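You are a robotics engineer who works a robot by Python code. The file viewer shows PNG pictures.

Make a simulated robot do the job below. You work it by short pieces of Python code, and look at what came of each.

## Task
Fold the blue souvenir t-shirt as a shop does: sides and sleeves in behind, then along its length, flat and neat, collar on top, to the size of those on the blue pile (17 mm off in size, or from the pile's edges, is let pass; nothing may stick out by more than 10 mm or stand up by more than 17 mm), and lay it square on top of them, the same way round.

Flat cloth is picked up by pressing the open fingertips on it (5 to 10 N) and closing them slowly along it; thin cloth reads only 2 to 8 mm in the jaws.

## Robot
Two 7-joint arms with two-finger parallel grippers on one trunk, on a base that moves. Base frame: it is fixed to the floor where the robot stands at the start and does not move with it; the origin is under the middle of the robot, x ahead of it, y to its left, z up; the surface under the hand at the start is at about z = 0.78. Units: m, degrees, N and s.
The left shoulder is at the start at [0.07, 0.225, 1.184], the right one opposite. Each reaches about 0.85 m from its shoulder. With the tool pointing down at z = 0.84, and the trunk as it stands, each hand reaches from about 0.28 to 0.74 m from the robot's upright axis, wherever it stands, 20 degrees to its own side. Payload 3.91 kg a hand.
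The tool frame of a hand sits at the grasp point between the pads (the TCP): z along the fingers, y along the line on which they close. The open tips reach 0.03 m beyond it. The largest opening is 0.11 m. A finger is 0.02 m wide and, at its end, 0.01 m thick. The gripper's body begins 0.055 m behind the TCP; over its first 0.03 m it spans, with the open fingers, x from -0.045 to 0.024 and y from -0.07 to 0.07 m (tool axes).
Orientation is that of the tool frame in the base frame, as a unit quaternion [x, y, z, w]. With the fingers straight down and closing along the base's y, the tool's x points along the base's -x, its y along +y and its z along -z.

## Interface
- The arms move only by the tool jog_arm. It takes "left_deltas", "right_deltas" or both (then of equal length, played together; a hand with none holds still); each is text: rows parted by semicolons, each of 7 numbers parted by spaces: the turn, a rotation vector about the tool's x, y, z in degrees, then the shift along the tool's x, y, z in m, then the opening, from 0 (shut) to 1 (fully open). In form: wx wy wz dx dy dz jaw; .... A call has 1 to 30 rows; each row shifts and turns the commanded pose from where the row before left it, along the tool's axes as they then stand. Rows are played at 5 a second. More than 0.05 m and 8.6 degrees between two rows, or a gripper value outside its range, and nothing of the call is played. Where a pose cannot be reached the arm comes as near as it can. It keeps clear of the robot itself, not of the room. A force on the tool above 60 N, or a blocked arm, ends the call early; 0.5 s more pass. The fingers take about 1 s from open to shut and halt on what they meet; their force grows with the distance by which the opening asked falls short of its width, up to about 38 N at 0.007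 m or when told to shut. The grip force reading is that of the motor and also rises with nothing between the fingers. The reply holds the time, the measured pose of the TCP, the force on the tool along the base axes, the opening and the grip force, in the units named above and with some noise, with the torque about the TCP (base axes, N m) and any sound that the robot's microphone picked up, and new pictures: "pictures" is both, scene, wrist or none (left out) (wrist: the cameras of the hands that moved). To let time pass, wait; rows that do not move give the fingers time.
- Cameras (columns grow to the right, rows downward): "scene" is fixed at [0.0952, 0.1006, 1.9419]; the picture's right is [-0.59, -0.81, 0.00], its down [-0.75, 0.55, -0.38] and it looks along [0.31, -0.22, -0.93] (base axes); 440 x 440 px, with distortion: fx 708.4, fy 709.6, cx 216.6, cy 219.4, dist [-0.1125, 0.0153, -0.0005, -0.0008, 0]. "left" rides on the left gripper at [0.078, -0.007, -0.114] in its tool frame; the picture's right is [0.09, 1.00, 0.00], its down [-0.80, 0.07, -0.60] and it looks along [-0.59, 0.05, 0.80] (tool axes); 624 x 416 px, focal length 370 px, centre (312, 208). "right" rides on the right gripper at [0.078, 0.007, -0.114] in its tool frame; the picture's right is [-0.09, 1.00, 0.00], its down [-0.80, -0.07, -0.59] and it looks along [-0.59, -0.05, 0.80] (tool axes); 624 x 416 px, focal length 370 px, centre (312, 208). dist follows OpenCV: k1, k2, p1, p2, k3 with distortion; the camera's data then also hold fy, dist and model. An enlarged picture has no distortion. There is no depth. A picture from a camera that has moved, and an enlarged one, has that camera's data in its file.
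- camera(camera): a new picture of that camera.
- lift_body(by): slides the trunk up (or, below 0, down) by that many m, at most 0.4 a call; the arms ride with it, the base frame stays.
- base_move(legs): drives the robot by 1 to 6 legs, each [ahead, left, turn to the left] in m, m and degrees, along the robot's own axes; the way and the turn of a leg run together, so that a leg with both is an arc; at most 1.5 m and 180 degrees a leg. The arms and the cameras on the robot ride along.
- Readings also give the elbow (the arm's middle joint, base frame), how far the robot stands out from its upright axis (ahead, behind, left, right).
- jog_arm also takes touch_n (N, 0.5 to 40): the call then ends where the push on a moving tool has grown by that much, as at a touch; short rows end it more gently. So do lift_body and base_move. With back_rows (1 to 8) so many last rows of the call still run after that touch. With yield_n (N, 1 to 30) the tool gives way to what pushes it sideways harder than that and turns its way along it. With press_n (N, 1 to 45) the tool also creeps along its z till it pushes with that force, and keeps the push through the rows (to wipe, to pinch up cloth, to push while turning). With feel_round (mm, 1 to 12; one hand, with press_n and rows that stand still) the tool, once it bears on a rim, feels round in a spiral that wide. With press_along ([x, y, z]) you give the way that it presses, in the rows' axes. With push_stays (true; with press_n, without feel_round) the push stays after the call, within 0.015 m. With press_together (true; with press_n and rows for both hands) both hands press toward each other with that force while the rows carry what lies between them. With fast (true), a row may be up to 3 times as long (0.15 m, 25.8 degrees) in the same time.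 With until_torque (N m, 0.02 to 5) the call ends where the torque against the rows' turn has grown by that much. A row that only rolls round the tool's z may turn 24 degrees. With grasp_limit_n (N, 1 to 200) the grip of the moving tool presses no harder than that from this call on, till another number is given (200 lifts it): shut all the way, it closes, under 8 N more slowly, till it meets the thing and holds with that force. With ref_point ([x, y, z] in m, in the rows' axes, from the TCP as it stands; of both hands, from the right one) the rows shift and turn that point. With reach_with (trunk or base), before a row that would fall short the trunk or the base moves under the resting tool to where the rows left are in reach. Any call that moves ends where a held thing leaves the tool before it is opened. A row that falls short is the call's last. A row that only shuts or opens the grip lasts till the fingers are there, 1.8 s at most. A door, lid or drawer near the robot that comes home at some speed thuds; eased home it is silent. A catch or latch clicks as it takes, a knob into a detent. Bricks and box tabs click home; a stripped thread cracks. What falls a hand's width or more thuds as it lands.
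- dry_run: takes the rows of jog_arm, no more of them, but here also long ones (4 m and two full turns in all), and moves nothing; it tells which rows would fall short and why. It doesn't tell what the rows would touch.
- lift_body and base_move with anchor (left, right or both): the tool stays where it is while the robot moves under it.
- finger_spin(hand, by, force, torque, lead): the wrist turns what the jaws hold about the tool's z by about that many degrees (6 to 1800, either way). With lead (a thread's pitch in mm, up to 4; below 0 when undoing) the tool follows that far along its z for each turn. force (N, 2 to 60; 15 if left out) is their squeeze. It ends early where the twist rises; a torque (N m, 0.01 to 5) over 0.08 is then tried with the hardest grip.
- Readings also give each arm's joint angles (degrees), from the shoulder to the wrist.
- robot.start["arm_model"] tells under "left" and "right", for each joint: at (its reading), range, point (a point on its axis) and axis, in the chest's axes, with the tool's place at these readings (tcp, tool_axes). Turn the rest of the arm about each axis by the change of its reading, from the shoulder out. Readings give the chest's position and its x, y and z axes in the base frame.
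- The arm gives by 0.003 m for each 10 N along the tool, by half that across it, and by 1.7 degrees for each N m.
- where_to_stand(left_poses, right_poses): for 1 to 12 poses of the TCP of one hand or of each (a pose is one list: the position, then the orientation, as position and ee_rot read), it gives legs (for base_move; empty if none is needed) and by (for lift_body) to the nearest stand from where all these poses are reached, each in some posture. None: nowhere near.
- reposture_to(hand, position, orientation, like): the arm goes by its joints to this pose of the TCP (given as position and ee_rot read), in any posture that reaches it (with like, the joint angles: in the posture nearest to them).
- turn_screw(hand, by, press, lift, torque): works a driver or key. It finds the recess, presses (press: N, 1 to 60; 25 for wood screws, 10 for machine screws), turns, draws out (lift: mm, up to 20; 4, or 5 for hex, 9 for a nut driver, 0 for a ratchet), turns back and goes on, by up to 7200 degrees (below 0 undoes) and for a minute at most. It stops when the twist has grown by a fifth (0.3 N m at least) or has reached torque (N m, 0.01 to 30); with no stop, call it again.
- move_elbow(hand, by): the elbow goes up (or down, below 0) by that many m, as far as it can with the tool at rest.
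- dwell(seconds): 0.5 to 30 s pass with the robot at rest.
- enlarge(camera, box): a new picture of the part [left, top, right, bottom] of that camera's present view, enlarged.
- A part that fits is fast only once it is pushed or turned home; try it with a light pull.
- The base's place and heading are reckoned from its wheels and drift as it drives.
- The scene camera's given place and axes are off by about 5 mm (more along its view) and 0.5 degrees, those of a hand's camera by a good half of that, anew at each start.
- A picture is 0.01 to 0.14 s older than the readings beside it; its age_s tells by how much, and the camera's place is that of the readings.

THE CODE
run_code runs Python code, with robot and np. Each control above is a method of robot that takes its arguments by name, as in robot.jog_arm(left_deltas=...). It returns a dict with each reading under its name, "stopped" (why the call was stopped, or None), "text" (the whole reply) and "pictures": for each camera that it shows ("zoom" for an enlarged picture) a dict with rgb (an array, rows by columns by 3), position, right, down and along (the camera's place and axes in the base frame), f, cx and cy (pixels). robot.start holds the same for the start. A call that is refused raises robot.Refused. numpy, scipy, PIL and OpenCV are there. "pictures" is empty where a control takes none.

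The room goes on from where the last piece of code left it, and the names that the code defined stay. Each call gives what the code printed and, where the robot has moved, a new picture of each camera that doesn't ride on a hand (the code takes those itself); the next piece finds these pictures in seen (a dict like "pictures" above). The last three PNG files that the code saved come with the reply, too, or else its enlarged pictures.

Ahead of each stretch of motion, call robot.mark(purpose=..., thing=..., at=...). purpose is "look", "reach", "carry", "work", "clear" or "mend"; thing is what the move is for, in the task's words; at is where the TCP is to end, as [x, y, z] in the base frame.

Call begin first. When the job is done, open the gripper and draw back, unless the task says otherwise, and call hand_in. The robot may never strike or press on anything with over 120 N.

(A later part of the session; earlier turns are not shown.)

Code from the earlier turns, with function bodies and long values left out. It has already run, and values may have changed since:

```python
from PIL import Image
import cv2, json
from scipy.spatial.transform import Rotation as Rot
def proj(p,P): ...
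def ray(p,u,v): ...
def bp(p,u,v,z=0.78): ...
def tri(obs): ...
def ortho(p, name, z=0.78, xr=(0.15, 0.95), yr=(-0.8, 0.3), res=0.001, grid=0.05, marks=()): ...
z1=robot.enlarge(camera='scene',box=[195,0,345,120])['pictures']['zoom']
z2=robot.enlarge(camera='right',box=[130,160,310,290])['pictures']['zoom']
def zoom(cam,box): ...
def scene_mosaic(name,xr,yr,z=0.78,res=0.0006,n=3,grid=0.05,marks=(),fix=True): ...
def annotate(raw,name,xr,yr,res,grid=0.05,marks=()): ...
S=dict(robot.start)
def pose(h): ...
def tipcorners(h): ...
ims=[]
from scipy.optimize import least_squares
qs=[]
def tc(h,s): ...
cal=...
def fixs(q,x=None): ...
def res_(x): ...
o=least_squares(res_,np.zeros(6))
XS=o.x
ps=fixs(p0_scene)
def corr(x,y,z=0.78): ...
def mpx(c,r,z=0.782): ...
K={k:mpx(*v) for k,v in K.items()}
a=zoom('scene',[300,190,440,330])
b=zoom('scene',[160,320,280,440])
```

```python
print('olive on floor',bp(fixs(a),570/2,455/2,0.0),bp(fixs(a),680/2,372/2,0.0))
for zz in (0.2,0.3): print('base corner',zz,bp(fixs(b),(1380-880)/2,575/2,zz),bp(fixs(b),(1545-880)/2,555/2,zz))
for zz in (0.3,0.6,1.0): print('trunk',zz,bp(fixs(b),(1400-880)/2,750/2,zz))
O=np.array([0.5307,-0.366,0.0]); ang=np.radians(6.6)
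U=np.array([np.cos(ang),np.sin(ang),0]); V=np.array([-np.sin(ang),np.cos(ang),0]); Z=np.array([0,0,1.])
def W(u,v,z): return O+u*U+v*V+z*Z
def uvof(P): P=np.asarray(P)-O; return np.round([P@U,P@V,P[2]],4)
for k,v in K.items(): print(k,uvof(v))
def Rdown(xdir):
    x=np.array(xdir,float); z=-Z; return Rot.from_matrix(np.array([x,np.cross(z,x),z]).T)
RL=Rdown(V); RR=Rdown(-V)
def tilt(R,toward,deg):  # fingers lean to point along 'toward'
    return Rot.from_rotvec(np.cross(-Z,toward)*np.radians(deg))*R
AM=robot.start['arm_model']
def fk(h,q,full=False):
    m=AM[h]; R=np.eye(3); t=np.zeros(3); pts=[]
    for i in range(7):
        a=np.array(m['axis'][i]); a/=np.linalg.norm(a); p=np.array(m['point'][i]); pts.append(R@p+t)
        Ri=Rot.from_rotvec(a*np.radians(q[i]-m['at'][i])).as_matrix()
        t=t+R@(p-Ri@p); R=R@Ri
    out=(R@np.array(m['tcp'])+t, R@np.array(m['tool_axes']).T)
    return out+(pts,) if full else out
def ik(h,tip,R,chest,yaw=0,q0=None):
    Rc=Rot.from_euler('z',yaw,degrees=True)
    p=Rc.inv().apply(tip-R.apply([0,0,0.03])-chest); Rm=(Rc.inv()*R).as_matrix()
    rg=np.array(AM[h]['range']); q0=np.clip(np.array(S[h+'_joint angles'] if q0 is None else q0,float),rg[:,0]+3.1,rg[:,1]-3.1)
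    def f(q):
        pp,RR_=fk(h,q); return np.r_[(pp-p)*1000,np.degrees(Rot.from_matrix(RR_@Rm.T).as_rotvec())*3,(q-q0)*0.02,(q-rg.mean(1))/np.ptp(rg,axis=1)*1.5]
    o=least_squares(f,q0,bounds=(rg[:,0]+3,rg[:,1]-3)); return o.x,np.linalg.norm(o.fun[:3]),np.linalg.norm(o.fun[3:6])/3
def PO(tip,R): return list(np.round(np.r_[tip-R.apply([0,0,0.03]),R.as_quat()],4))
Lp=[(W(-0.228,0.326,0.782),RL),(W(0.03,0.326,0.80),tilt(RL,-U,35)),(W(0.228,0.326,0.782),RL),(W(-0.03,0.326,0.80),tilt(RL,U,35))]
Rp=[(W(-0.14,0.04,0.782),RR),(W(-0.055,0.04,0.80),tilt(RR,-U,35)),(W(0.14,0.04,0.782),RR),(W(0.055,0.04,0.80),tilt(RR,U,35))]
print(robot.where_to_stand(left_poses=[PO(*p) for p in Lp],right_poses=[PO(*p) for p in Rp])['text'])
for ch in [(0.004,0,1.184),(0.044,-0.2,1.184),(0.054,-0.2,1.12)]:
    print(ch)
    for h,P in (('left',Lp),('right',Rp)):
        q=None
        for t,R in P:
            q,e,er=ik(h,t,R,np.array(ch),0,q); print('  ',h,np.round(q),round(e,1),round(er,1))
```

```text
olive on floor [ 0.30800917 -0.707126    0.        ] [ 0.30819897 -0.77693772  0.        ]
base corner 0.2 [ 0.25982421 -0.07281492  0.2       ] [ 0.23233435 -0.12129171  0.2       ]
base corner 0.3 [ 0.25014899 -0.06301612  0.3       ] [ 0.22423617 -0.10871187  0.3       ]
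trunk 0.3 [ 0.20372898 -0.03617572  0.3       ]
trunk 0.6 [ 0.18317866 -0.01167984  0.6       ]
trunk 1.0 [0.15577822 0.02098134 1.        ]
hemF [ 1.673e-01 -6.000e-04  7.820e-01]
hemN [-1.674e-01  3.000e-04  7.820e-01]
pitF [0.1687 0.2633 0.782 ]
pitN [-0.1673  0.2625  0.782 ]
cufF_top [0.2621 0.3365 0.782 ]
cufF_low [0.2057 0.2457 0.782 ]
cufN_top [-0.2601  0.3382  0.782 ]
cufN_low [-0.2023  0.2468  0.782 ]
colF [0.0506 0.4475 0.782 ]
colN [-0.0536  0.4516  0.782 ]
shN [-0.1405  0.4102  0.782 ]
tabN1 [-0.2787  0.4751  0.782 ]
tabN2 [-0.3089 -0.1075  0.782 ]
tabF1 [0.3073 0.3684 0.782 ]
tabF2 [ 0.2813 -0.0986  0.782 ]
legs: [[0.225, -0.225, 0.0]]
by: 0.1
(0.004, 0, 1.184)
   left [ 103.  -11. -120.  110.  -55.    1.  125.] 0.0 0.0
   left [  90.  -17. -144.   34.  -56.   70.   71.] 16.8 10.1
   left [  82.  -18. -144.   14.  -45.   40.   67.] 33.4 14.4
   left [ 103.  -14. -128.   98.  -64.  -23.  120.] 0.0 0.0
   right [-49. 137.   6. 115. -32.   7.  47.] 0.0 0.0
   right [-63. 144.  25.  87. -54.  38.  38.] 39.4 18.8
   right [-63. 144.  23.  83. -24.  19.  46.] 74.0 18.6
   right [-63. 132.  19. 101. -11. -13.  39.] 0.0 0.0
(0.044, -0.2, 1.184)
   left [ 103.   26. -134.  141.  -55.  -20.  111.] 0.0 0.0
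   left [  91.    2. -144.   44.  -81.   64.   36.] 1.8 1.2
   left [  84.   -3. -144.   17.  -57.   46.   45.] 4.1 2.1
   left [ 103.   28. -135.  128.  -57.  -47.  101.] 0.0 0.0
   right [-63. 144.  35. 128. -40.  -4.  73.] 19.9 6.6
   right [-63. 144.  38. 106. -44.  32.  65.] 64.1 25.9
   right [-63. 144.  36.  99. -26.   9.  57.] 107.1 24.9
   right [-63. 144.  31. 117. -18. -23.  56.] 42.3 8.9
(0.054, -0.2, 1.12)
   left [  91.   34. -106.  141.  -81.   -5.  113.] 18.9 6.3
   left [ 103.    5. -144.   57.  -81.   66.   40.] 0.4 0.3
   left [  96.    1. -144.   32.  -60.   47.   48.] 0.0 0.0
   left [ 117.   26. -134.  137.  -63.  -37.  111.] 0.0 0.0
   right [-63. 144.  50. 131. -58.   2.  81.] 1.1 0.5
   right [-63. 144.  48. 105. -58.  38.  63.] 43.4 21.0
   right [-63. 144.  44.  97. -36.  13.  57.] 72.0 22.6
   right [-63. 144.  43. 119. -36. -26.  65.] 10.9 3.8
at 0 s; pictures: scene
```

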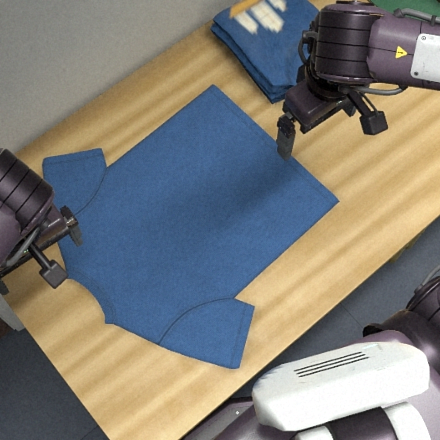

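```python
rng=np.random.default_rng(0)
def ikall(h,t,R,ch,yaw=0,n=14):
    rg=np.array(AM[h]['range']); out=[]
    for i in range(n):
        q=rng.uniform(rg[:,0],rg[:,1])
        for k in range(3): q,e,er=ik(h,t,R,np.array(ch),yaw,q)
        if e<1 and er<1: out.append(q)
    return out
ch=np.array((0.05,-0.2,1.184))
for h,P in (('left',Lp),('right',Rp)):
    for t,R in P:
        print(h,np.round(t,3))
        for q in ikall(h,t,R,ch): print('    ',np.round(q),'elbow',np.round(fk(h,q,True)[2][3]+ch,2))
```

```text
left [ 0.267 -0.068  0.782]
     [  76.   40. -108.  140.  -80.  -27.  106.] elbow [0.35 0.2  1.12]
     [  76.   40. -108.  140.  -80.  -27.  106.] elbow [0.35 0.2  1.12]
left [ 0.523 -0.039  0.8  ]
     [  92.    2. -144.   45.  -81.   64.   37.] elbow [0.42 0.02 1.18]
     [  92.    2. -144.   45.  -81.   64.   37.] elbow [0.42 0.02 1.18]
left [ 0.72  -0.016  0.782]
     [ 58.   2.  -3.  29. -43. -86. -41.] elbow [0.38 0.03 1.04]
     [ 63.   3.  -8.  20. -51. -79. -32.] elbow [0.39 0.04 1.07]
     [ 51.  -2.  -1.  41. -10. -92. -71.] elbow [0.36 0.01 1.01]
     [  65.  -10.    6.   17.   53.  -77. -129.] elbow [ 0.39 -0.03  1.08]
left [ 0.463 -0.046  0.8  ]
     [  94.   35. -126.  128.  -64.  -52.   96.] elbow [0.37 0.18 1.19]
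     [ -2.  45. -43. 131.   6. -79. -31.] elbow [0.12 0.23 0.96]
     [ 17.  42. -42. 127. -79. -77.  48.] elbow [0.2  0.21 0.96]
     [  79.   43. -109.  127.  -72.  -57.   88.] elbow [0.34 0.22 1.13]
     [  99.   31. -132.  128.  -61.  -50.  100.] elbow [0.38 0.17 1.21]
     [ 50.  48. -78. 126. -81. -66.  75.] elbow [0.29 0.23 1.05]
     [ -2.  45. -44. 131.   9. -79. -34.] elbow [0.12 0.23 0.96]
     [ -1.  44. -37. 131. -22. -79.  -8.] elbow [0.13 0.23 0.96]
right [ 0.387 -0.342  0.782]
     [ 75.  44. -96. 121. -81. -18.  69.] elbow [ 0.34 -0.62  1.12]
     [ -16.   -1.  -12.  126.  -12. -112.  -75.] elbow [ 0.05 -0.41  0.89]
     [  98.   38. -123.  123.  -63.   -9.   75.] elbow [ 0.36 -0.59  1.21]
     [  87.   42. -110.  122.  -72.  -14.   72.] elbow [ 0.35 -0.61  1.16]
     [ 75.  44. -96. 121. -81. -18.  69.] elbow [ 0.34 -0.62  1.12]
right [ 0.471 -0.333  0.8  ]
     [  94.    6. -133.   64.  -81.   48.   40.] elbow [ 0.42 -0.44  1.19]
     [  94.    6. -133.   64.  -81.   48.   40.] elbow [ 0.42 -0.44  1.19]
right [ 0.665 -0.31   0.782]
     [ 78.   5. -87.  31. -81.  -8.  19.] elbow [ 0.41 -0.43  1.12]
     [ 78.   5. -87.  31. -81.  -8.  19.] elbow [ 0.41 -0.43  1.12]
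     [  97.    1. -141.   52.  -49.   35.   54.] elbow [ 0.42 -0.42  1.21]
     [  40.   -8.  -17.   57.   34.  -99. -113.] elbow [ 0.32 -0.38  0.97]
     [  88.    4. -118.   42.  -69.   19.   35.] elbow [ 0.42 -0.43  1.16]
     [ 58.  -1. -12.  31. -81. -81.  -9.] elbow [ 0.38 -0.41  1.04]
     [ 38.  -7. -13.  60.  17. -99. -98.] elbow [ 0.32 -0.38  0.96]
right [ 0.581 -0.32   0.8  ]
     [  76.   44. -101.  109.  -49.  -43.   44.] elbow [ 0.34 -0.62  1.13]
     [ 19.  31. -33. 109. -52. -66.  -4.] elbow [ 0.22 -0.57  0.94]
     [  -2.   -1.  -20.  110.   33.  -72. -111.] elbow [ 0.13 -0.41  0.88]
     [ 103.   30. -134.  110.  -36.  -33.   64.] elbow [ 0.38 -0.56  1.23]
     [ 33.  40. -50. 108. -56. -59.  15.] elbow [ 0.26 -0.6   0.99]
     [  6.  19. -21. 111. -31. -73. -38.] elbow [ 0.16 -0.52  0.9 ]
at 0 s; pictures: none, as the robot has not moved
```

```python
QN=np.array([100,25,-128,100,-60,10,75.])
Lp[1]=(Lp[1][0],tilt(RL,-U,28)); Rp[1]=(Rp[1][0],tilt(RR,-U,28))
def margin(h,q): rg=np.array(AM[h]['range']); return np.min(np.minimum(q-rg[:,0],rg[:,1]-q))
for ch,yaw in [((0.06,-0.2,1.184),0),((0.06,-0.24,1.184),0),((0.06,-0.2,1.184),-4),((0.06,-0.2,1.21),-4),((0.06,-0.2,1.16),0)]:
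    print(ch,yaw)
    for h,P in (('left',Lp),('right',Rp)):
        for t,R in P:
            q,e,er=ik(h,t,R,np.array(ch),yaw,QN); print('  ',h,np.round(q),round(e,1),round(er,1),round(margin(h,q)))
```

```text
(0.06, -0.2, 1.184) 0
   left [  79.   38. -112.  141.  -78.  -28.  109.] 0.1 0.0 3
   left [  99.   13. -137.   68.  -67.   49.   56.] 0.0 0.0 10
   left [  87.   -0. -144.   27.  -56.   45.   49.] 0.1 0.0 3
   left [  98.   31. -131.  130.  -64.  -51.  102.] 0.0 0.0 14
   right [ 102.   36. -128.  125.  -59.   -9.   77.] 0.0 0.0 19
   right [ 100.   14. -131.   80.  -70.   39.   53.] 0.0 0.0 14
   right [  96.    4. -137.   55.  -53.   30.   52.] 0.0 0.0 10
   right [ 101.   33. -131.  112.  -38.  -36.   62.] 0.0 0.0 16
(0.06, -0.24, 1.184) 0
   left [  71.   51. -105.  141.  -81.  -29.   95.] 7.4 1.8 3
   left [ 100.   17. -140.   68.  -67.   49.   52.] 0.0 0.0 7
   left [  88.    4. -144.   29.  -55.   44.   47.] 0.1 0.0 3
   left [ 101.   44. -136.  133.  -51.  -53.   84.] 0.0 0.0 11
   right [ 100.   28. -124.  123.  -60.   -8.   83.] 0.0 0.0 21
   right [  99.    8. -129.   77.  -70.   41.   57.] 0.0 0.0 14
   right [  96.   -2. -138.   51.  -52.   33.   56.] 0.0 0.0 9
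   right [  99.   25. -128.  109.  -43.  -36.   69.] 0.0 0.0 19
(0.06, -0.2, 1.184) -4
   left [  74.   42. -109.  141.  -81.  -29.  110.] 6.2 1.6 3
   left [  99.   21. -134.   72.  -69.   45.   56.] 0.0 0.0 13
   left [  93.    9. -144.   42.  -50.   39.   56.] 0.0 0.0 3
   left [  98.   34. -133.  132.  -65.  -53.  106.] 0.0 0.0 12
   right [ 101.   31. -126.  122.  -59.   -7.   76.] 0.0 0.0 21
   right [ 100.    7. -132.   75.  -70.   43.   52.] 0.0 0.0 14
   right [  96.   -4. -141.   49.  -49.   36.   54.] 0.0 0.0 6
   right [ 100.   28. -129.  109.  -38.  -34.   61.] 0.0 0.0 18
(0.06, -0.2, 1.21) -4
   left [  91.   32. -132.  140.  -60.  -30.  110.] 0.0 0.0 4
   left [  96.   20. -135.   70.  -66.   44.   57.] 0.0 0.0 12
   left [  89.    8. -144.   37.  -49.   39.   56.] 0.0 0.0 3
   left [  93.   35. -133.  129.  -60.  -57.  100.] 0.0 0.0 14
   right [  97.   29. -128.  119.  -57.  -10.   74.] 0.0 0.0 19
   right [  96.    5. -134.   73.  -67.   42.   52.] 0.0 0.0 13
   right [  92.   -6. -144.   46.  -47.   37.   55.] 0.0 0.0 3
   right [  97.   26. -132.  106.  -34.  -35.   60.] 0.0 0.0 15
(0.06, -0.2, 1.16) 0
   left [  82.   36. -109.  141.  -81.  -20.  111.] 9.4 2.7 3
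   left [ 102.   14. -136.   70.  -69.   50.   55.] 0.0 0.0 11
   left [  92.    1. -144.   33.  -55.   44.   51.] 0.1 0.0 3
   left [ 103.   30. -130.  133.  -67.  -47.  106.] 0.0 0.0 11
   right [ 105.   37. -126.  128.  -61.   -6.   79.] 0.0 0.0 16
   right [ 102.   15. -130.   82.  -72.   40.   53.] 0.0 0.0 12
   right [  99.    5. -136.   57.  -55.   31.   52.] 0.0 0.0 11
   right [ 103.   34. -129.  114.  -42.  -34.   64.] 0.0 0.0 18
at 0 s; pictures: none, as the robot has not moved
```

```python
def upd(r,show=True):
    S.update({k:v for k,v in r.items() if k!='pictures'})
    if show:
        print('stopped:',r.get('stopped'),' t',r.get('clock'))
        for h in('left','right'):
            p,R=pose(h); t=p+R.apply([0,0,0.03])
            print(' ',h,'tip',np.round(t,4),'uv',uvof(t)[:2],'F',S[h+'_wrist_force'],'w',S[h+'_gripper_width'],'g',S[h+'_gripper_force'],'q',np.round(S[h+'_joint angles']))
    return r
robot.mark(purpose='reach',thing='blue souvenir t-shirt',at=[float(v) for v in W(-0.228,0.326,0.812)])
r=upd(robot.base_move(legs=[[0.052,-0.19,0]])); print(r['text'])
```

```text
stopped: None  t 2.2
  left tip [ 0.5387 -0.0854  1.0055] uv [0.0402 0.2778] F [-1.2, 0.8, -1.4] w 0.11 g 0.0 q [ 126.   25. -116.   98.  -76.   31.  160.]
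  right tip [ 0.456  -0.5082  1.049 ] uv [-0.0905 -0.1327] F [1.6, 1.4, 0.8] w 0.11 g 0.1 q [-11. 134.  21. 119. -70.  40. 139.]
clock: 2.2
left_position: [0.5388, -0.0855, 1.0355]
left_ee_rot: [0.001, 1.0, 0.002, -0.002]
left_wrist_force: [-1.2, 0.8, -1.4]
left_torque: [-0.25, 0.05, -0.14]
left_gripper_width: 0.11
left_gripper_force: 0.0
left_joint angles: [126.3, 24.9, -116.5, 98.5, -75.6, 30.6, 159.8]
left_elbow: [0.353, 0.144, 1.343]
right_position: [0.4561, -0.5083, 1.079]
right_ee_rot: [0.001, 1.0, 0.002, -0.001]
right_wrist_force: [1.6, 1.4, 0.8]
right_torque: [-0.21, 0.28, 0.15]
right_gripper_width: 0.11
right_gripper_force: 0.1
right_joint angles: [-10.9, 134.1, 21.2, 118.9, -70.0, 39.5, 139.1]
right_elbow: [0.181, -0.627, 1.391]
trunk travel left (down, up): [-0.679, 0.261]
robot x, y, heading: [0.0538, -0.1892, 0.3]
stands out: [0.54, 0.26, 0.41, 0.52]
chest position: [0.0572, -0.1934, 1.1842]
chest axes: [[1.0, -0.0011, -0.0041], [0.0011, 1.0, 0.0018], [0.0041, -0.0018, 1.0]]
at 2 s; pictures: scene
```

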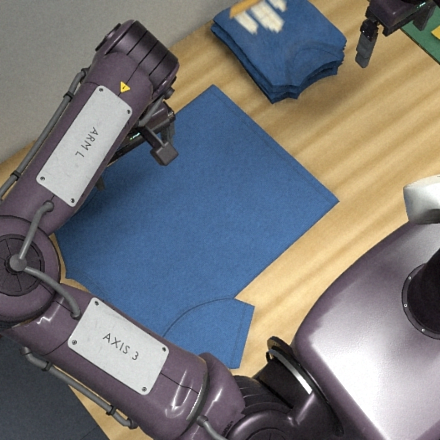

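```python
pz=fixs(zoom('scene',[205,0,355,110])); pz2=fixs(zoom('scene',[265,25,350,110]))
p1r=robot.camera(camera='right')['pictures']['right']; p1l=robot.camera(camera='left')['pictures']['left']
rz=zoom('right',[170,90,470,290])
Image.fromarray(np.hstack([pz['rgb'],pz2['rgb']])).resize((1760,880),Image.LANCZOS).save('a.png')
Image.fromarray(rz['rgb']).resize((1248,832),Image.LANCZOS).save('b.png')
Image.fromarray(np.hstack([p1l['rgb'],p1r['rgb']])).save('c.png')
```

```text
at 2 s; pictures: a.png, b.png, c.png
```

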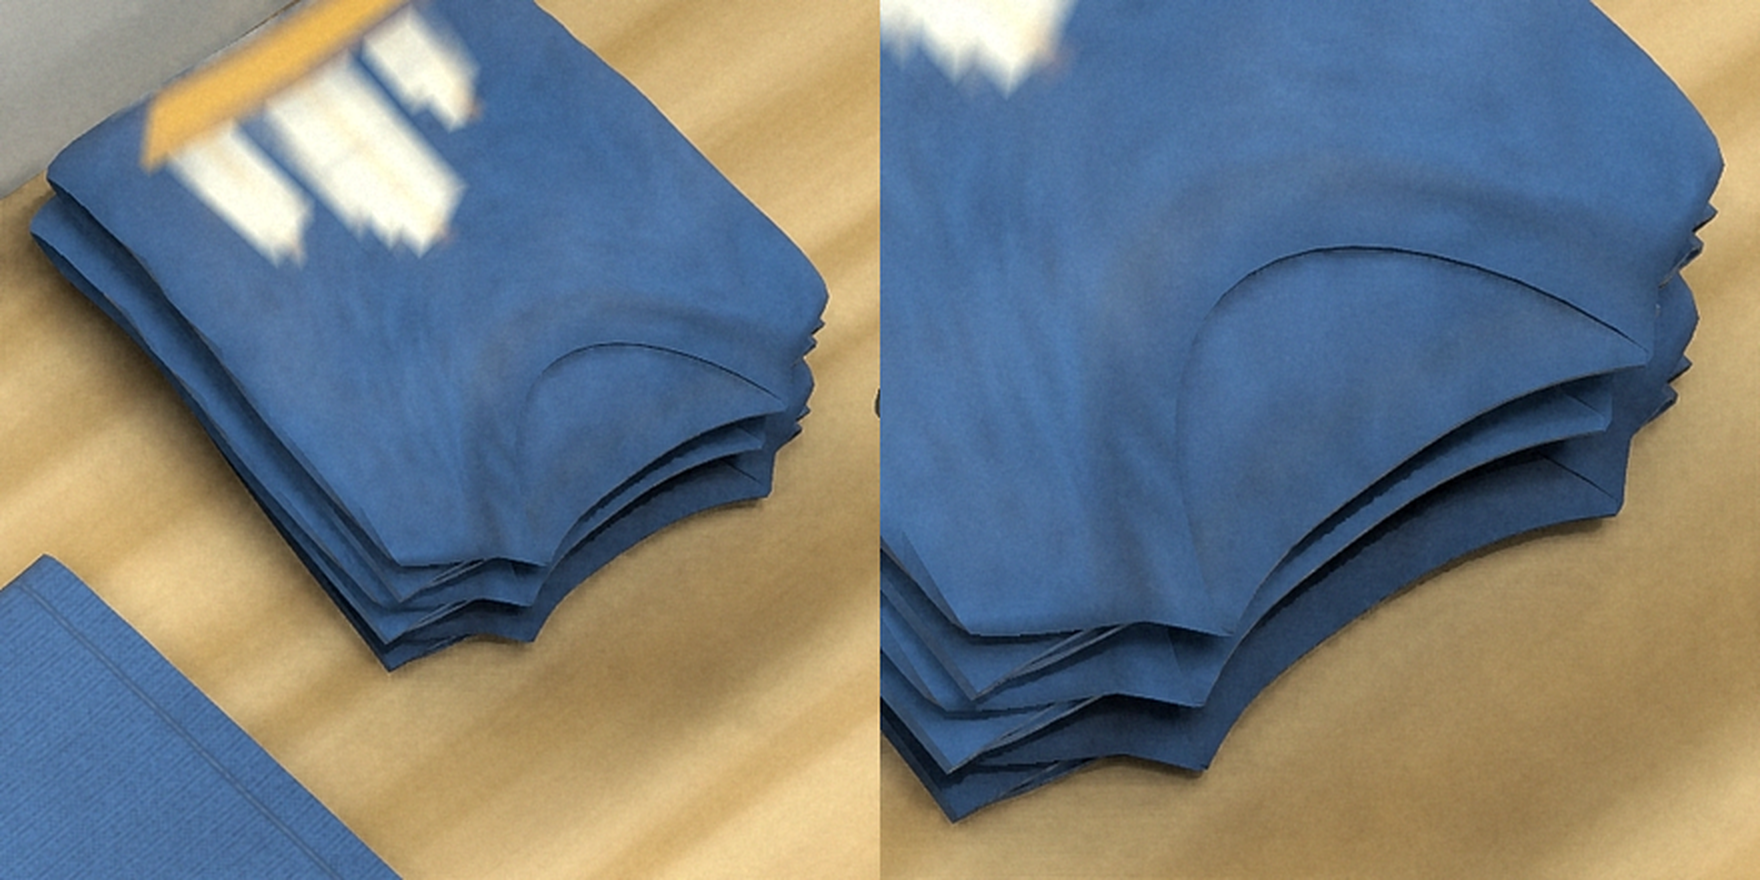

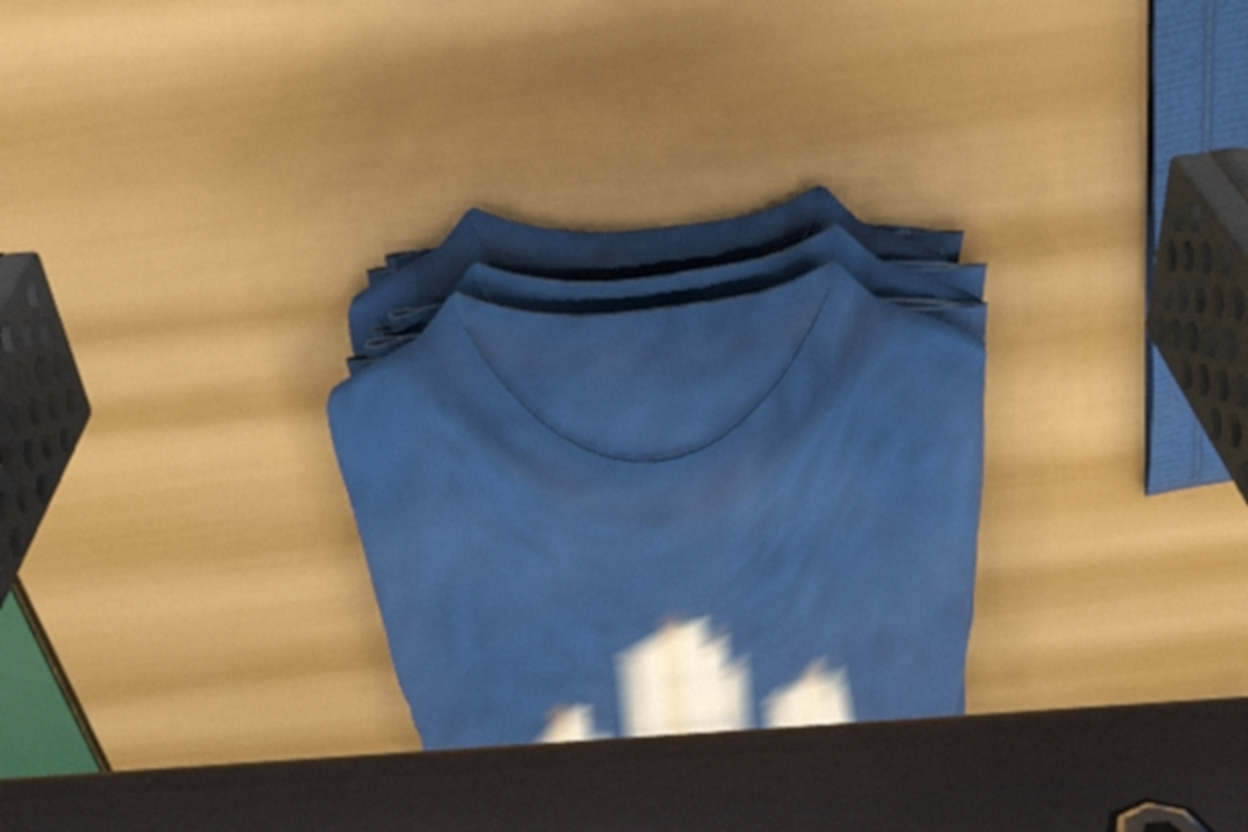

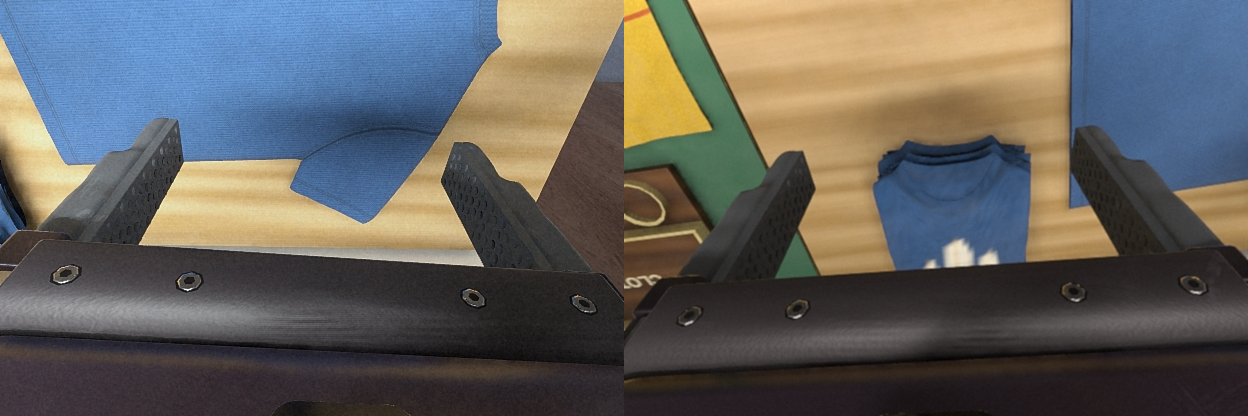

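```python
print('hemF', bp(rz,1146/2,494/2,0.782), bp(z2,596,277,0.782), bp(pz,47/2,554/2,0.782), bp(p1l,66,164,0.782))
print('cuff', bp(p1l,363,224,0.782), bp(p1l,290,188,0.782), bp(p1l,501,43,0.782))
for n,a_,b_,c_ in [('topcolL',(545,567),(833,263),(277,141)),('topcolR',(785,408),(456,292),None),('topshL',(394,562),(985,345),(395,197)),('topshR',(828,295),(329,398),None),
   ('midcolL',(530,605),(835,226),(297,110)),('botcolL',(534,643),(820,186),(303,74)),('botcolR',(769,497),(472,208),None),('bothemL',(390,671),(963,231),(418,103)),('tophemL',(403,603),(986,303),(403,165)),('print',(445,237),(672,622),None),('print2',(298,250),(819,666),None)]:
    o=[(pz,a_[0]/2,a_[1]/2),(rz,b_[0]/2,b_[1]/2)]
    X,e=tri(o); s=''
    if c_: s=np.round(tri([o[1],(z2,*c_)])[0],4)
    print(n,np.round(X,4),e,s)
ortho(pz,'a.png',0.83,(0.53,0.85),(-0.66,-0.36),0.0004); ortho(rz,'b.png',0.83,(0.53,0.85),(-0.66,-0.36),0.0004);
```

```text
hemF [ 0.69857931 -0.34212405  0.782     ] [ 0.70050165 -0.34548293  0.782     ] [ 0.69642791 -0.34648275  0.782     ] [ 0.69137444 -0.35045757  0.782     ]
cuff [ 7.49177758e-01 -2.43111790e-04  7.82000000e-01] [ 0.7022509 -0.0959566  0.782    ] [0.52434757 0.09144726 0.782     ]
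topcolL [ 0.5747 -0.4529  0.8311] [array([-0.7, -1.5]), array([ 0.2, -1.8])] [ 0.5737 -0.4535  0.8346]
topcolR [ 0.5752 -0.5534  0.8305] [array([-0.3, -0.6]), array([ 0.1, -0.7])] 
topshL [ 0.6013 -0.4126  0.8363] [array([-0.3, -0.5]), array([ 0.1, -0.5])] [ 0.6001 -0.4133  0.8392]
topshR [ 0.6001 -0.5913  0.8358] [array([-0.6, -3.6]), array([ 1.1, -3.9])] 
midcolL [ 0.5747 -0.4498  0.811 ] [array([-0.5, -0.9]), array([ 0.1, -1.1])] [ 0.5738 -0.4502  0.8142]
botcolL [ 0.5715 -0.4515  0.7912] [array([-0.8, -1.4]), array([ 0.1, -1.7])] [ 0.5716 -0.4517  0.7923]
botcolR [ 0.5702 -0.5508  0.7892] [array([-0.8, -1.6]), array([ 0.1, -1.9])] 
bothemL [ 0.5926 -0.4091  0.7861] [array([-0.5, -0.8]), array([ 0.1, -0.8])] [ 0.5924 -0.4094  0.7874]
tophemL [ 0.5933 -0.4106  0.826 ] [array([-0.8, -1.8]), array([ 0.3, -2.1])] [ 0.5944 -0.4108  0.8268]
print [ 0.6887 -0.502   0.8393] [array([-0.2, -2. ]), array([ 0.7, -1.8])] 
print2 [ 0.7106 -0.4581  0.8415] [array([-0.2, -0.1]), array([0., 0.])]
at 2 s; pictures: a.png, b.png
```

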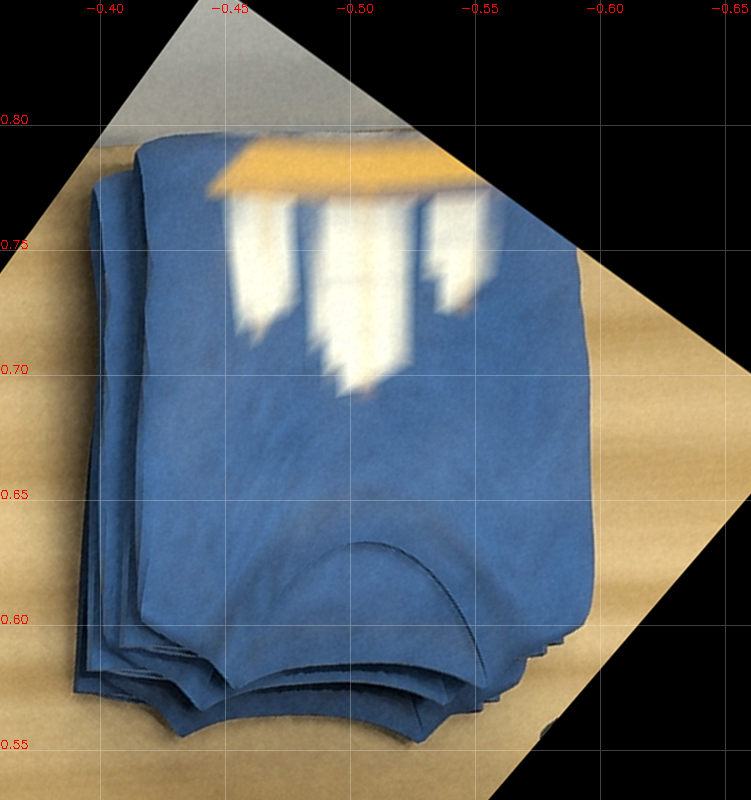

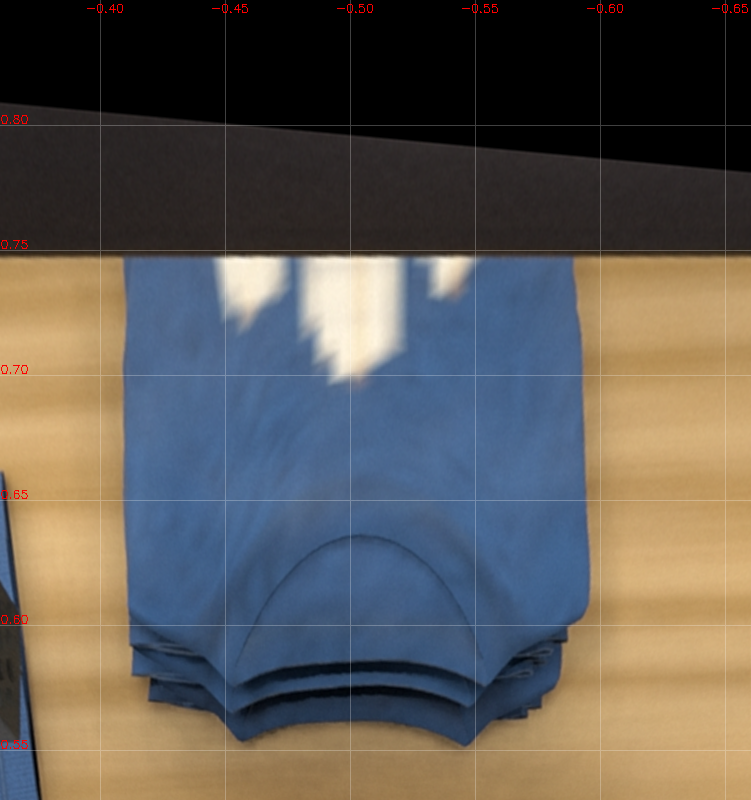

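```python
from scipy.spatial.transform import Slerp
def tipof(h): p,R=pose(h); return p+R.apply([0,0,0.03])
JAW={'left':1.0,'right':1.0}
def cur(h): return (tipof(h),pose(h)[1],JAW[h]*0.11)
def rows(h,poses):
    p,R=pose(h); out=[]
    for t,Rn,w in poses:
        pn=np.asarray(t)-Rn.apply([0,0,0.03])
        d=R.inv().apply(pn-p); rv=np.degrees((R.inv()*Rn).as_rotvec())
        out.append(' '.join('%.5f'%v for v in [*rv,*d,np.clip(w/0.11,0,1)])); p,R=pn,Rn
    return '; '.join(out)
def seg(a,b,n,ease=False,via=None):
    sl=Slerp([0,1],Rot.concatenate([a[1],b[1]])); out=[]
    for i in range(1,n+1):
        s=i/n
        if ease: s=0.5*s+0.5*s*s*(3-2*s)
        if via is None: p=a[0]*(1-s)+b[0]*s
        elif len(via)==1: p=a[0]*(1-s)**2+2*s*(1-s)*via[0]+b[0]*s*s
        else: p=a[0]*(1-s)**3+3*s*(1-s)**2*via[0]+3*s*s*(1-s)*via[1]+b[0]*s**3
        out.append((p,sl(min(s,1)),a[2]*(1-s)+b[2]*s))
    return out
def play(L=None,R=None,dry=False,show=True,**kw):
    a={}
    if L: a['left_deltas']=rows('left',L)
    if R: a['right_deltas']=rows('right',R)
    if dry: print(robot.dry_run(**a)['text']); return
    r=robot.jog_arm(**a,**kw)
    if L: JAW['left']=L[-1][2]/0.11
    if R: JAW['right']=R[-1][2]/0.11
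    return upd(r,show)
def mark(purpose,thing,tip): robot.mark(purpose=purpose,thing=thing,at=[round(float(v),4) for v in np.asarray(tip)+[0,0,0.03]])
def wrists(name='w.png',k=1.5):
    global wl,wr
    wl=robot.camera(camera='left')['pictures']['left']; wr=robot.camera(camera='right')['pictures']['right']
    im=np.hstack([wl['rgb'],wr['rgb']]); Image.fromarray(cv2.resize(im,None,fx=k,fy=k,interpolation=cv2.INTER_CUBIC)).save(name)
mark('reach','near side of the blue t-shirt',W(-0.146,0.04,0.782))
t=W(-0.146,0.03,0.93)
q,e,er=ik('right',t,RR,np.array(S['chest position']),0,QN); print(q,e,er)
P=PO(t,RR)
r=upd(robot.reposture_to(hand='right',position=[float(v) for v in P[:3]],orientation=[float(v) for v in P[3:]],like=[float(v) for v in q]))
Lg=(W(-0.229,0.326,0.81),RL,0.034); Rg=(W(-0.146,0.04,0.81),RR,0.034)
Lr=seg(cur('left'),Lg,16,True,[Lg[0]+[0.03,0,0.13]]); Rr=seg(cur('right'),Rg,16,True)
play(Lr,Rr,dry=True)
```

```text
[ 121.94839731   46.86027973 -114.80511091  136.90846196  -73.92750661
   14.29041627   80.72450061] 0.00781883991836685 0.002015616770027584
stopped: None  t 7.7
  left tip [ 0.5384 -0.0837  1.0056] uv [0.0401 0.2795] F [-2.3, -0.4, 0.0] w 0.11 g 0.0 q [ 126.   25. -116.   99.  -76.   30.  160.]
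  right tip [ 0.3827 -0.3527  0.9298] uv [-0.1455  0.0303] F [0.6, 1.1, 0.0] w 0.11 g 0.0 q [ 122.   47. -114.  138.  -74.   14.   81.]
left hand would fall short: row 10, 11, 12 (row 10: joint 4, 5 at its end (1 is at the shoulder); short by 0.017 m and 4.0 degrees; another posture of the arm reaches the last pose; with reach_with the robot looks for a place from which the rows are in reach)
at 8 s; pictures: scene
```

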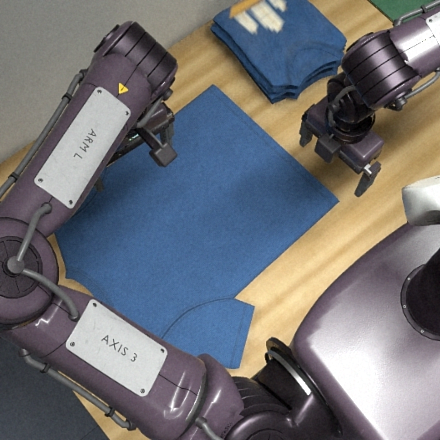

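```python
Lr=seg(cur('left'),Lg,16,True,[Lg[0]+[0.09,0,0.05]])
play(Lr+[(W(-0.229,0.326,0.78),RL,0.034)],Rr+[(W(-0.146,0.04,0.78),RR,0.034)],dry=True)
def arc(u0,v,uh,R0,sgn,n,th_end,tilt_end,slack=0.0,z0=0.783,w=0.0):
    r=abs(u0-uh); out=[]
    for i in range(1,n+1):
        th=np.radians(th_end)*i/n; rr=r-slack*np.sin(th)
        out.append((W(uh+sgn*rr*np.cos(th),v,z0+rr*np.sin(th)),tilt(R0,sgn*U,tilt_end*i/n),w))
    return out
play(Lr+[(W(-0.229,0.326,0.78),RL,0.034)]+arc(-0.213,0.326,-0.092,RL,-1,12,170,28),Rr+[(W(-0.146,0.04,0.78),RR,0.034)]+arc(-0.13,0.04,-0.092,RR,-1,12,160,28),dry=True)
wrists()
ortho(wr,'a.png',0.782,(0.25,0.55),(-0.45,-0.05),0.0004,marks=[K['hemN'],K['pitN']]);
```

```text
every row is in reach
every row is in reach
at 8 s; pictures: scene, w.png, a.png
```

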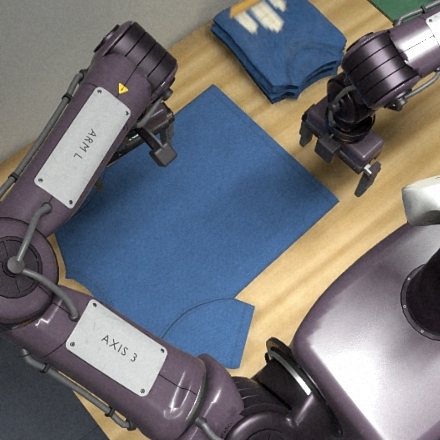

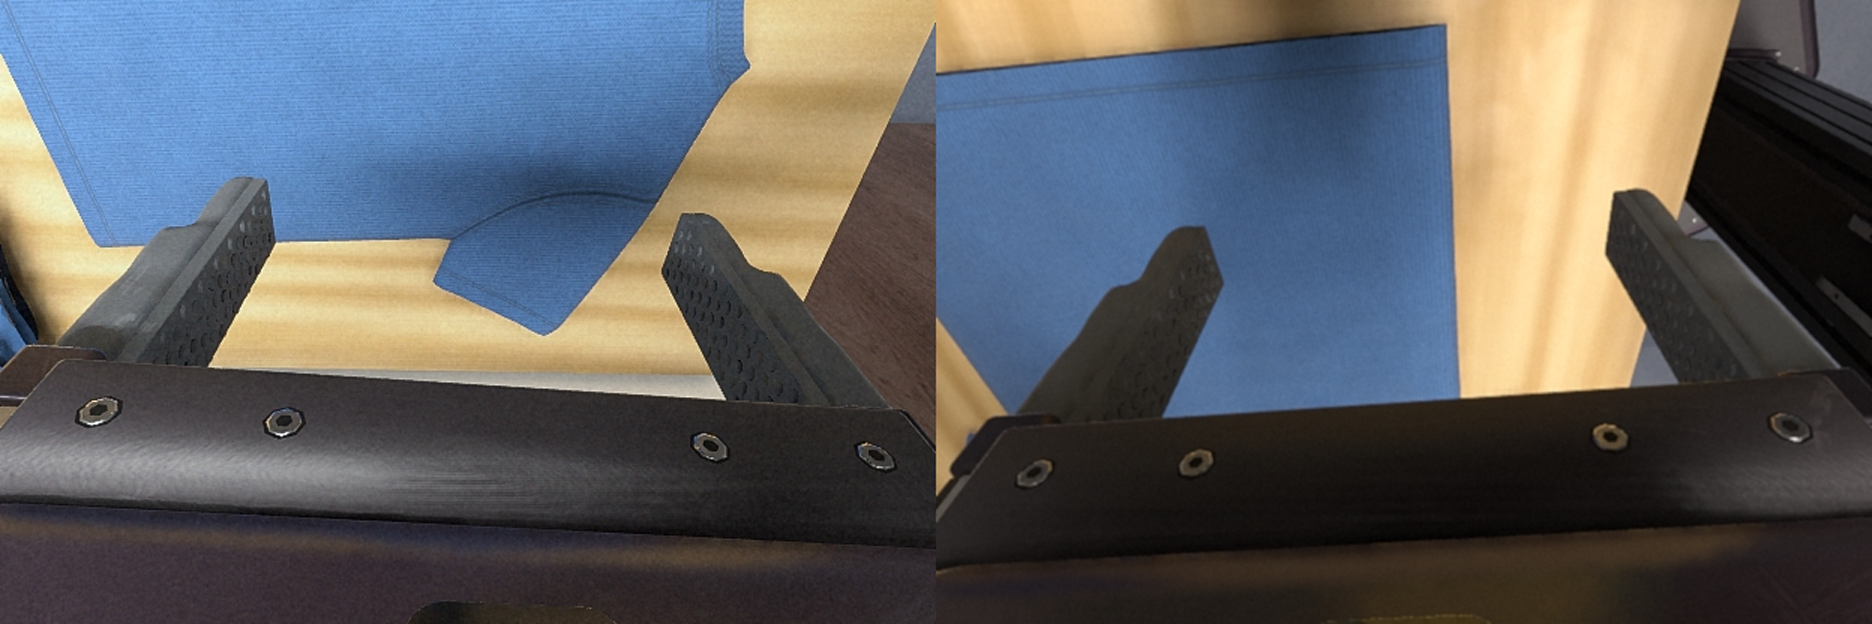

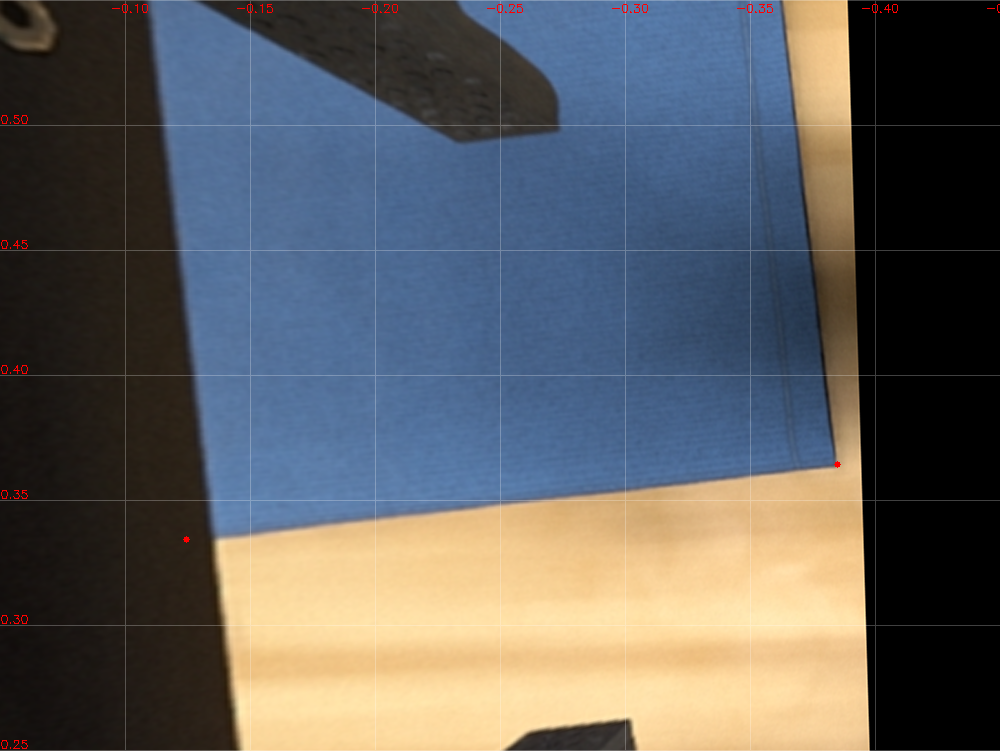

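```python
mark('reach','near sleeve and side of the blue t-shirt',W(-0.229,0.326,0.782))
Lg=(W(-0.229,0.326,0.80),RL,0.034); Rg=(W(-0.146,0.04,0.80),RR,0.034)
Lr=seg(cur('left'),Lg,16,True,[Lg[0]+[0.09,0,0.06]]); Rr=seg(cur('right'),Rg,16,True)
play(Lr,Rr); wrists()
```

```text
stopped: None  t 11.4
  left tip [ 0.2657 -0.0689  0.8002] uv [-0.2291  0.3256] F [1.1, 0.7, 0.1] w 0.034 g 0.1 q [  97.   28. -124.  144.  -66.  -20.  116.]
  right tip [ 0.381  -0.3435  0.8003] uv [-0.1461  0.0395] F [0.8, 0.2, 2.7] w 0.034 g 0.1 q [ 103.   39. -125.  128.  -63.   -8.   77.]
at 11 s; pictures: scene, w.png
```

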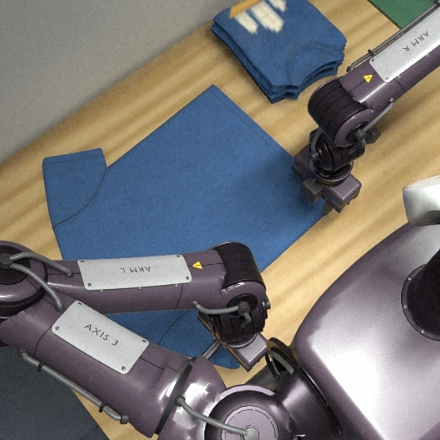

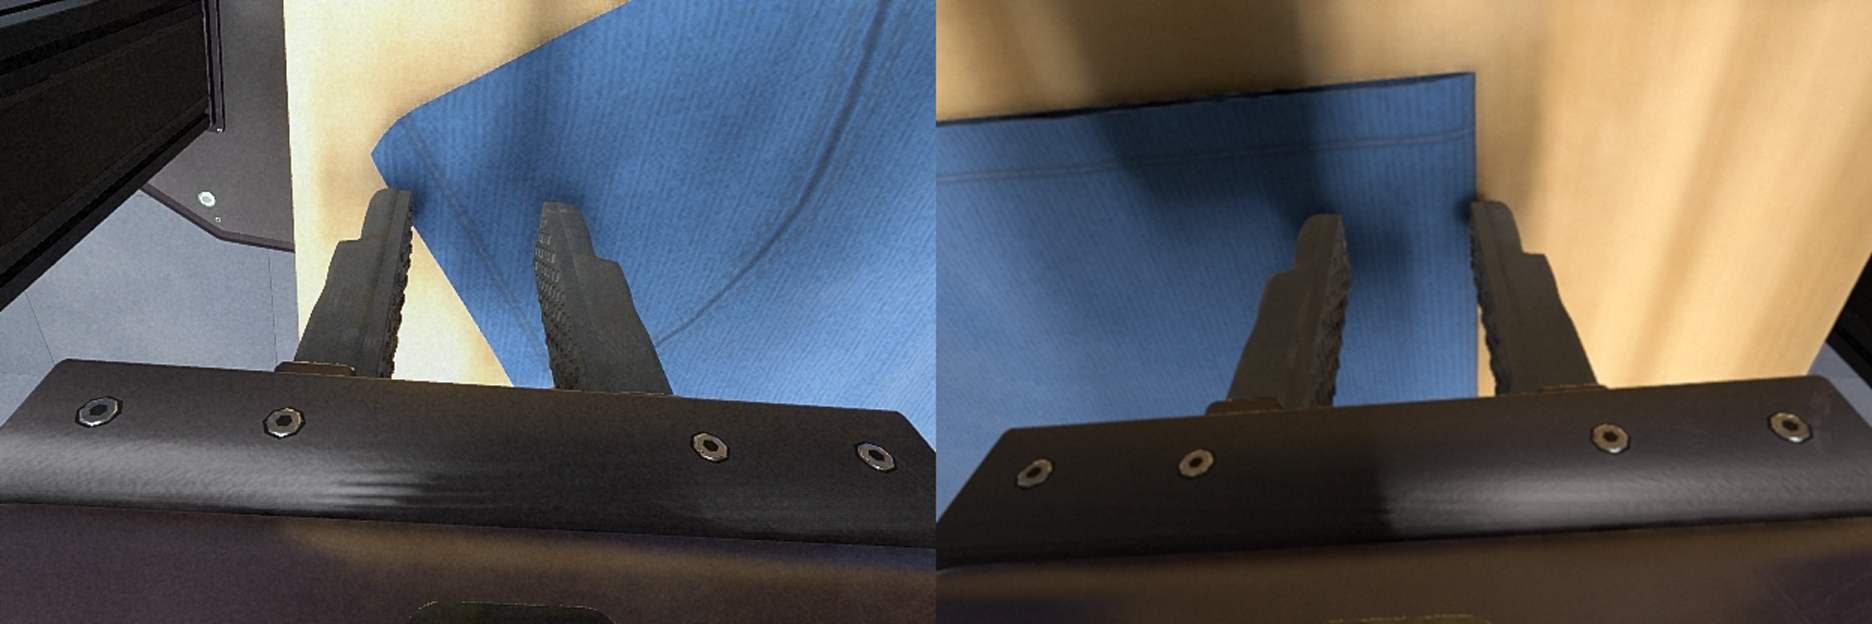

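```python
WO={}
for h,q,a_,b_ in (('left',wl,(410,190),(543,202)),('right',wr,(403,214),(542,201))):
    p,R=pose(h); c=(np.array(a_)+b_)/2/1.5; P=p+R.apply([0.01,0,0.029]); e=proj(q,P)-c; d=(P-q['position'])@q['along']
    off=(e[0]*q['right']+e[1]*q['down'])*d/370; WO[h]=R.inv().apply(off); print(h,e,WO[h],np.linalg.norm(np.array(a_)-b_)/1.5*d/370)
def fixw(h,q): q=dict(q); q['position']=q['position']+pose(h)[1].apply(WO[h]); return q
def wrists(name='w.png',k=1.5):
    global wl,wr
    wl=fixw('left',robot.camera(camera='left')['pictures']['left']); wr=fixw('right',robot.camera(camera='right')['pictures']['right'])
    im=np.hstack([wl['rgb'],wr['rgb']]); Image.fromarray(cv2.resize(im,None,fx=k,fy=k,interpolation=cv2.INTER_CUBIC)).save(name)
def wp(c,r,z=0.782): return bp(wl,c/1.5,r/1.5,z) if c<936 else bp(wr,(c-936)/1.5,r/1.5,z)
wr_prev=fixw('right',wr)
wrists()
for c in [(372,154),(414,230),(512,385),(1475,72),(1477,390)]: print(uvof(wp(*c)))
print(tri([(wr_prev,(1446-936)/1.5,24/1.5),(wr,(1475-936)/1.5,72/1.5)]))
```

```text
left [-0.77375616  6.75371277] [-0.00231755 -0.00012291 -0.00169459] 0.03763150596551041
right [-5.30534712 -3.97138881] [ 0.00153429 -0.00211183  0.00099641] 0.039237392242077083
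[-0.2611  0.3377  0.782 ]
[-0.2475  0.313   0.782 ]
[-0.2053  0.2459  0.782 ]
[-1.672e-01 -2.000e-04  7.820e-01]
[-0.1667  0.1214  0.782 ]
(array([ 0.38607126, -0.42188399,  0.94450027]), [array([-10340. ,     18.3]), array([-10359.3,    -13.7])])
at 11 s; pictures: w.png
```

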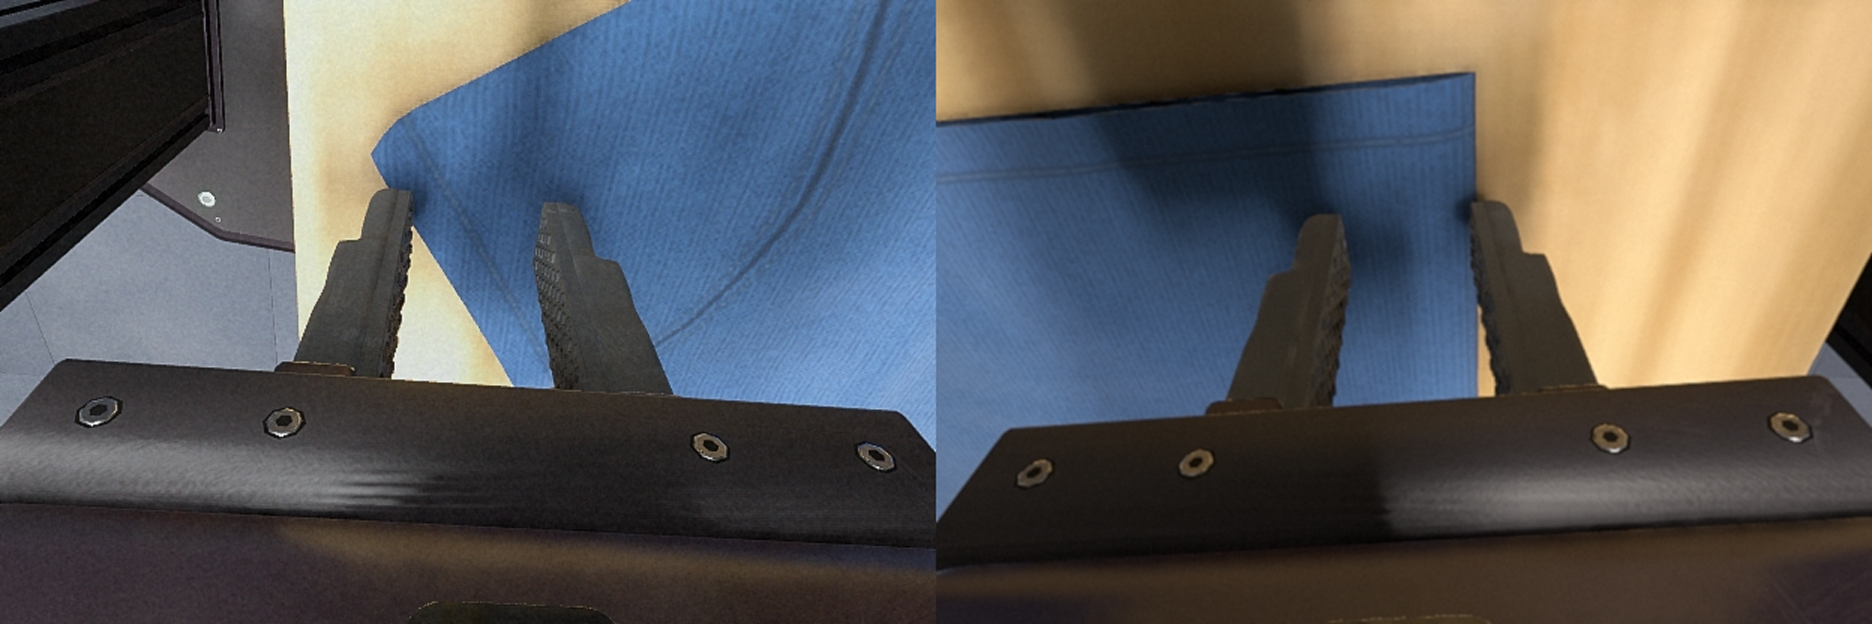

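```python
def pinch_rows(h,target,R0,w0,drift,dz=0.006,nwait=5,ncl=9):
    a=cur(h); t=np.array([target[0],target[1],a[0][2]-dz])
    out=seg(a,(t,R0,w0),1)+[(t,R0,w0)]*nwait
    for i in range(1,ncl+4):
        out.append((t+drift*np.clip((i-1)/ncl,0,1),R0,w0*max(0,1-i/ncl)))
    return out
mark('work','pinch the near sleeve and side of the blue t-shirt',W(-0.212,0.326,0.782))
r=play(pinch_rows('left',W(-0.227,0.326,0),RL,0.034,0.015*U),pinch_rows('right',W(-0.142,0.04,0),RR,0.034,0.015*U),press_n=7)
print(r['text']); wrists()
```

```text
stopped: None  t 15.4
  left tip [ 0.2828 -0.0666  0.7824] uv [-0.2118  0.3259] F [-5.5, -0.4, 6.0] w 0.0 g 17.7 q [  95.   30. -126.  139.  -63.  -22.  109.]
  right tip [ 0.4001 -0.3406  0.7823] uv [-0.1269  0.0402] F [-2.5, -0.5, 6.5] w 0.0 g 29.4 q [ 100.   38. -126.  123.  -61.   -8.   74.]
clock: 15.4
left_position: [0.2828, -0.0666, 0.8124]
left_ee_rot: [0.668, 0.744, 0.001, 0.0]
left_wrist_force: [-5.5, -0.4, 6.0]
left_mean force: [-5.52, 0.54, 6.87]
left_torque: [-0.19, -0.36, -0.34]
left_gripper_width: 0.0
left_gripper_force: 17.7
left_joint angles: [95.4, 29.9, -126.2, 139.4, -63.3, -21.6, 109.2]
left_elbow: [0.391, 0.169, 1.2]
right_position: [0.4001, -0.3406, 0.8123]
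right_ee_rot: [0.747, -0.665, 0.0, 0.001]
right_wrist_force: [-2.5, -0.5, 6.5]
right_mean force: [-1.9, -0.48, 5.0]
right_torque: [0.03, -0.14, 0.13]
right_gripper_width: 0.0
right_gripper_force: 29.4
right_joint angles: [100.1, 37.6, -125.6, 122.8, -60.8, -8.5, 73.7]
right_elbow: [0.368, -0.587, 1.219]
left joints allow a turn about the tool's z of: [290.0, -60.0]
right joints allow a turn about the tool's z of: [100.0, -250.0]
trunk travel left (down, up): [-0.679, 0.261]
robot x, y, heading: [0.0537, -0.1893, 0.4]
stands out: [0.41, 0.26, 0.44, 0.47]
chest position: [0.0554, -0.1916, 1.1862]
chest axes: [[1.0, -0.0009, -0.0026], [0.0009, 1.0, 0.0002], [0.0026, -0.0002, 1.0]]
at 15 s; pictures: scene, w.png
```

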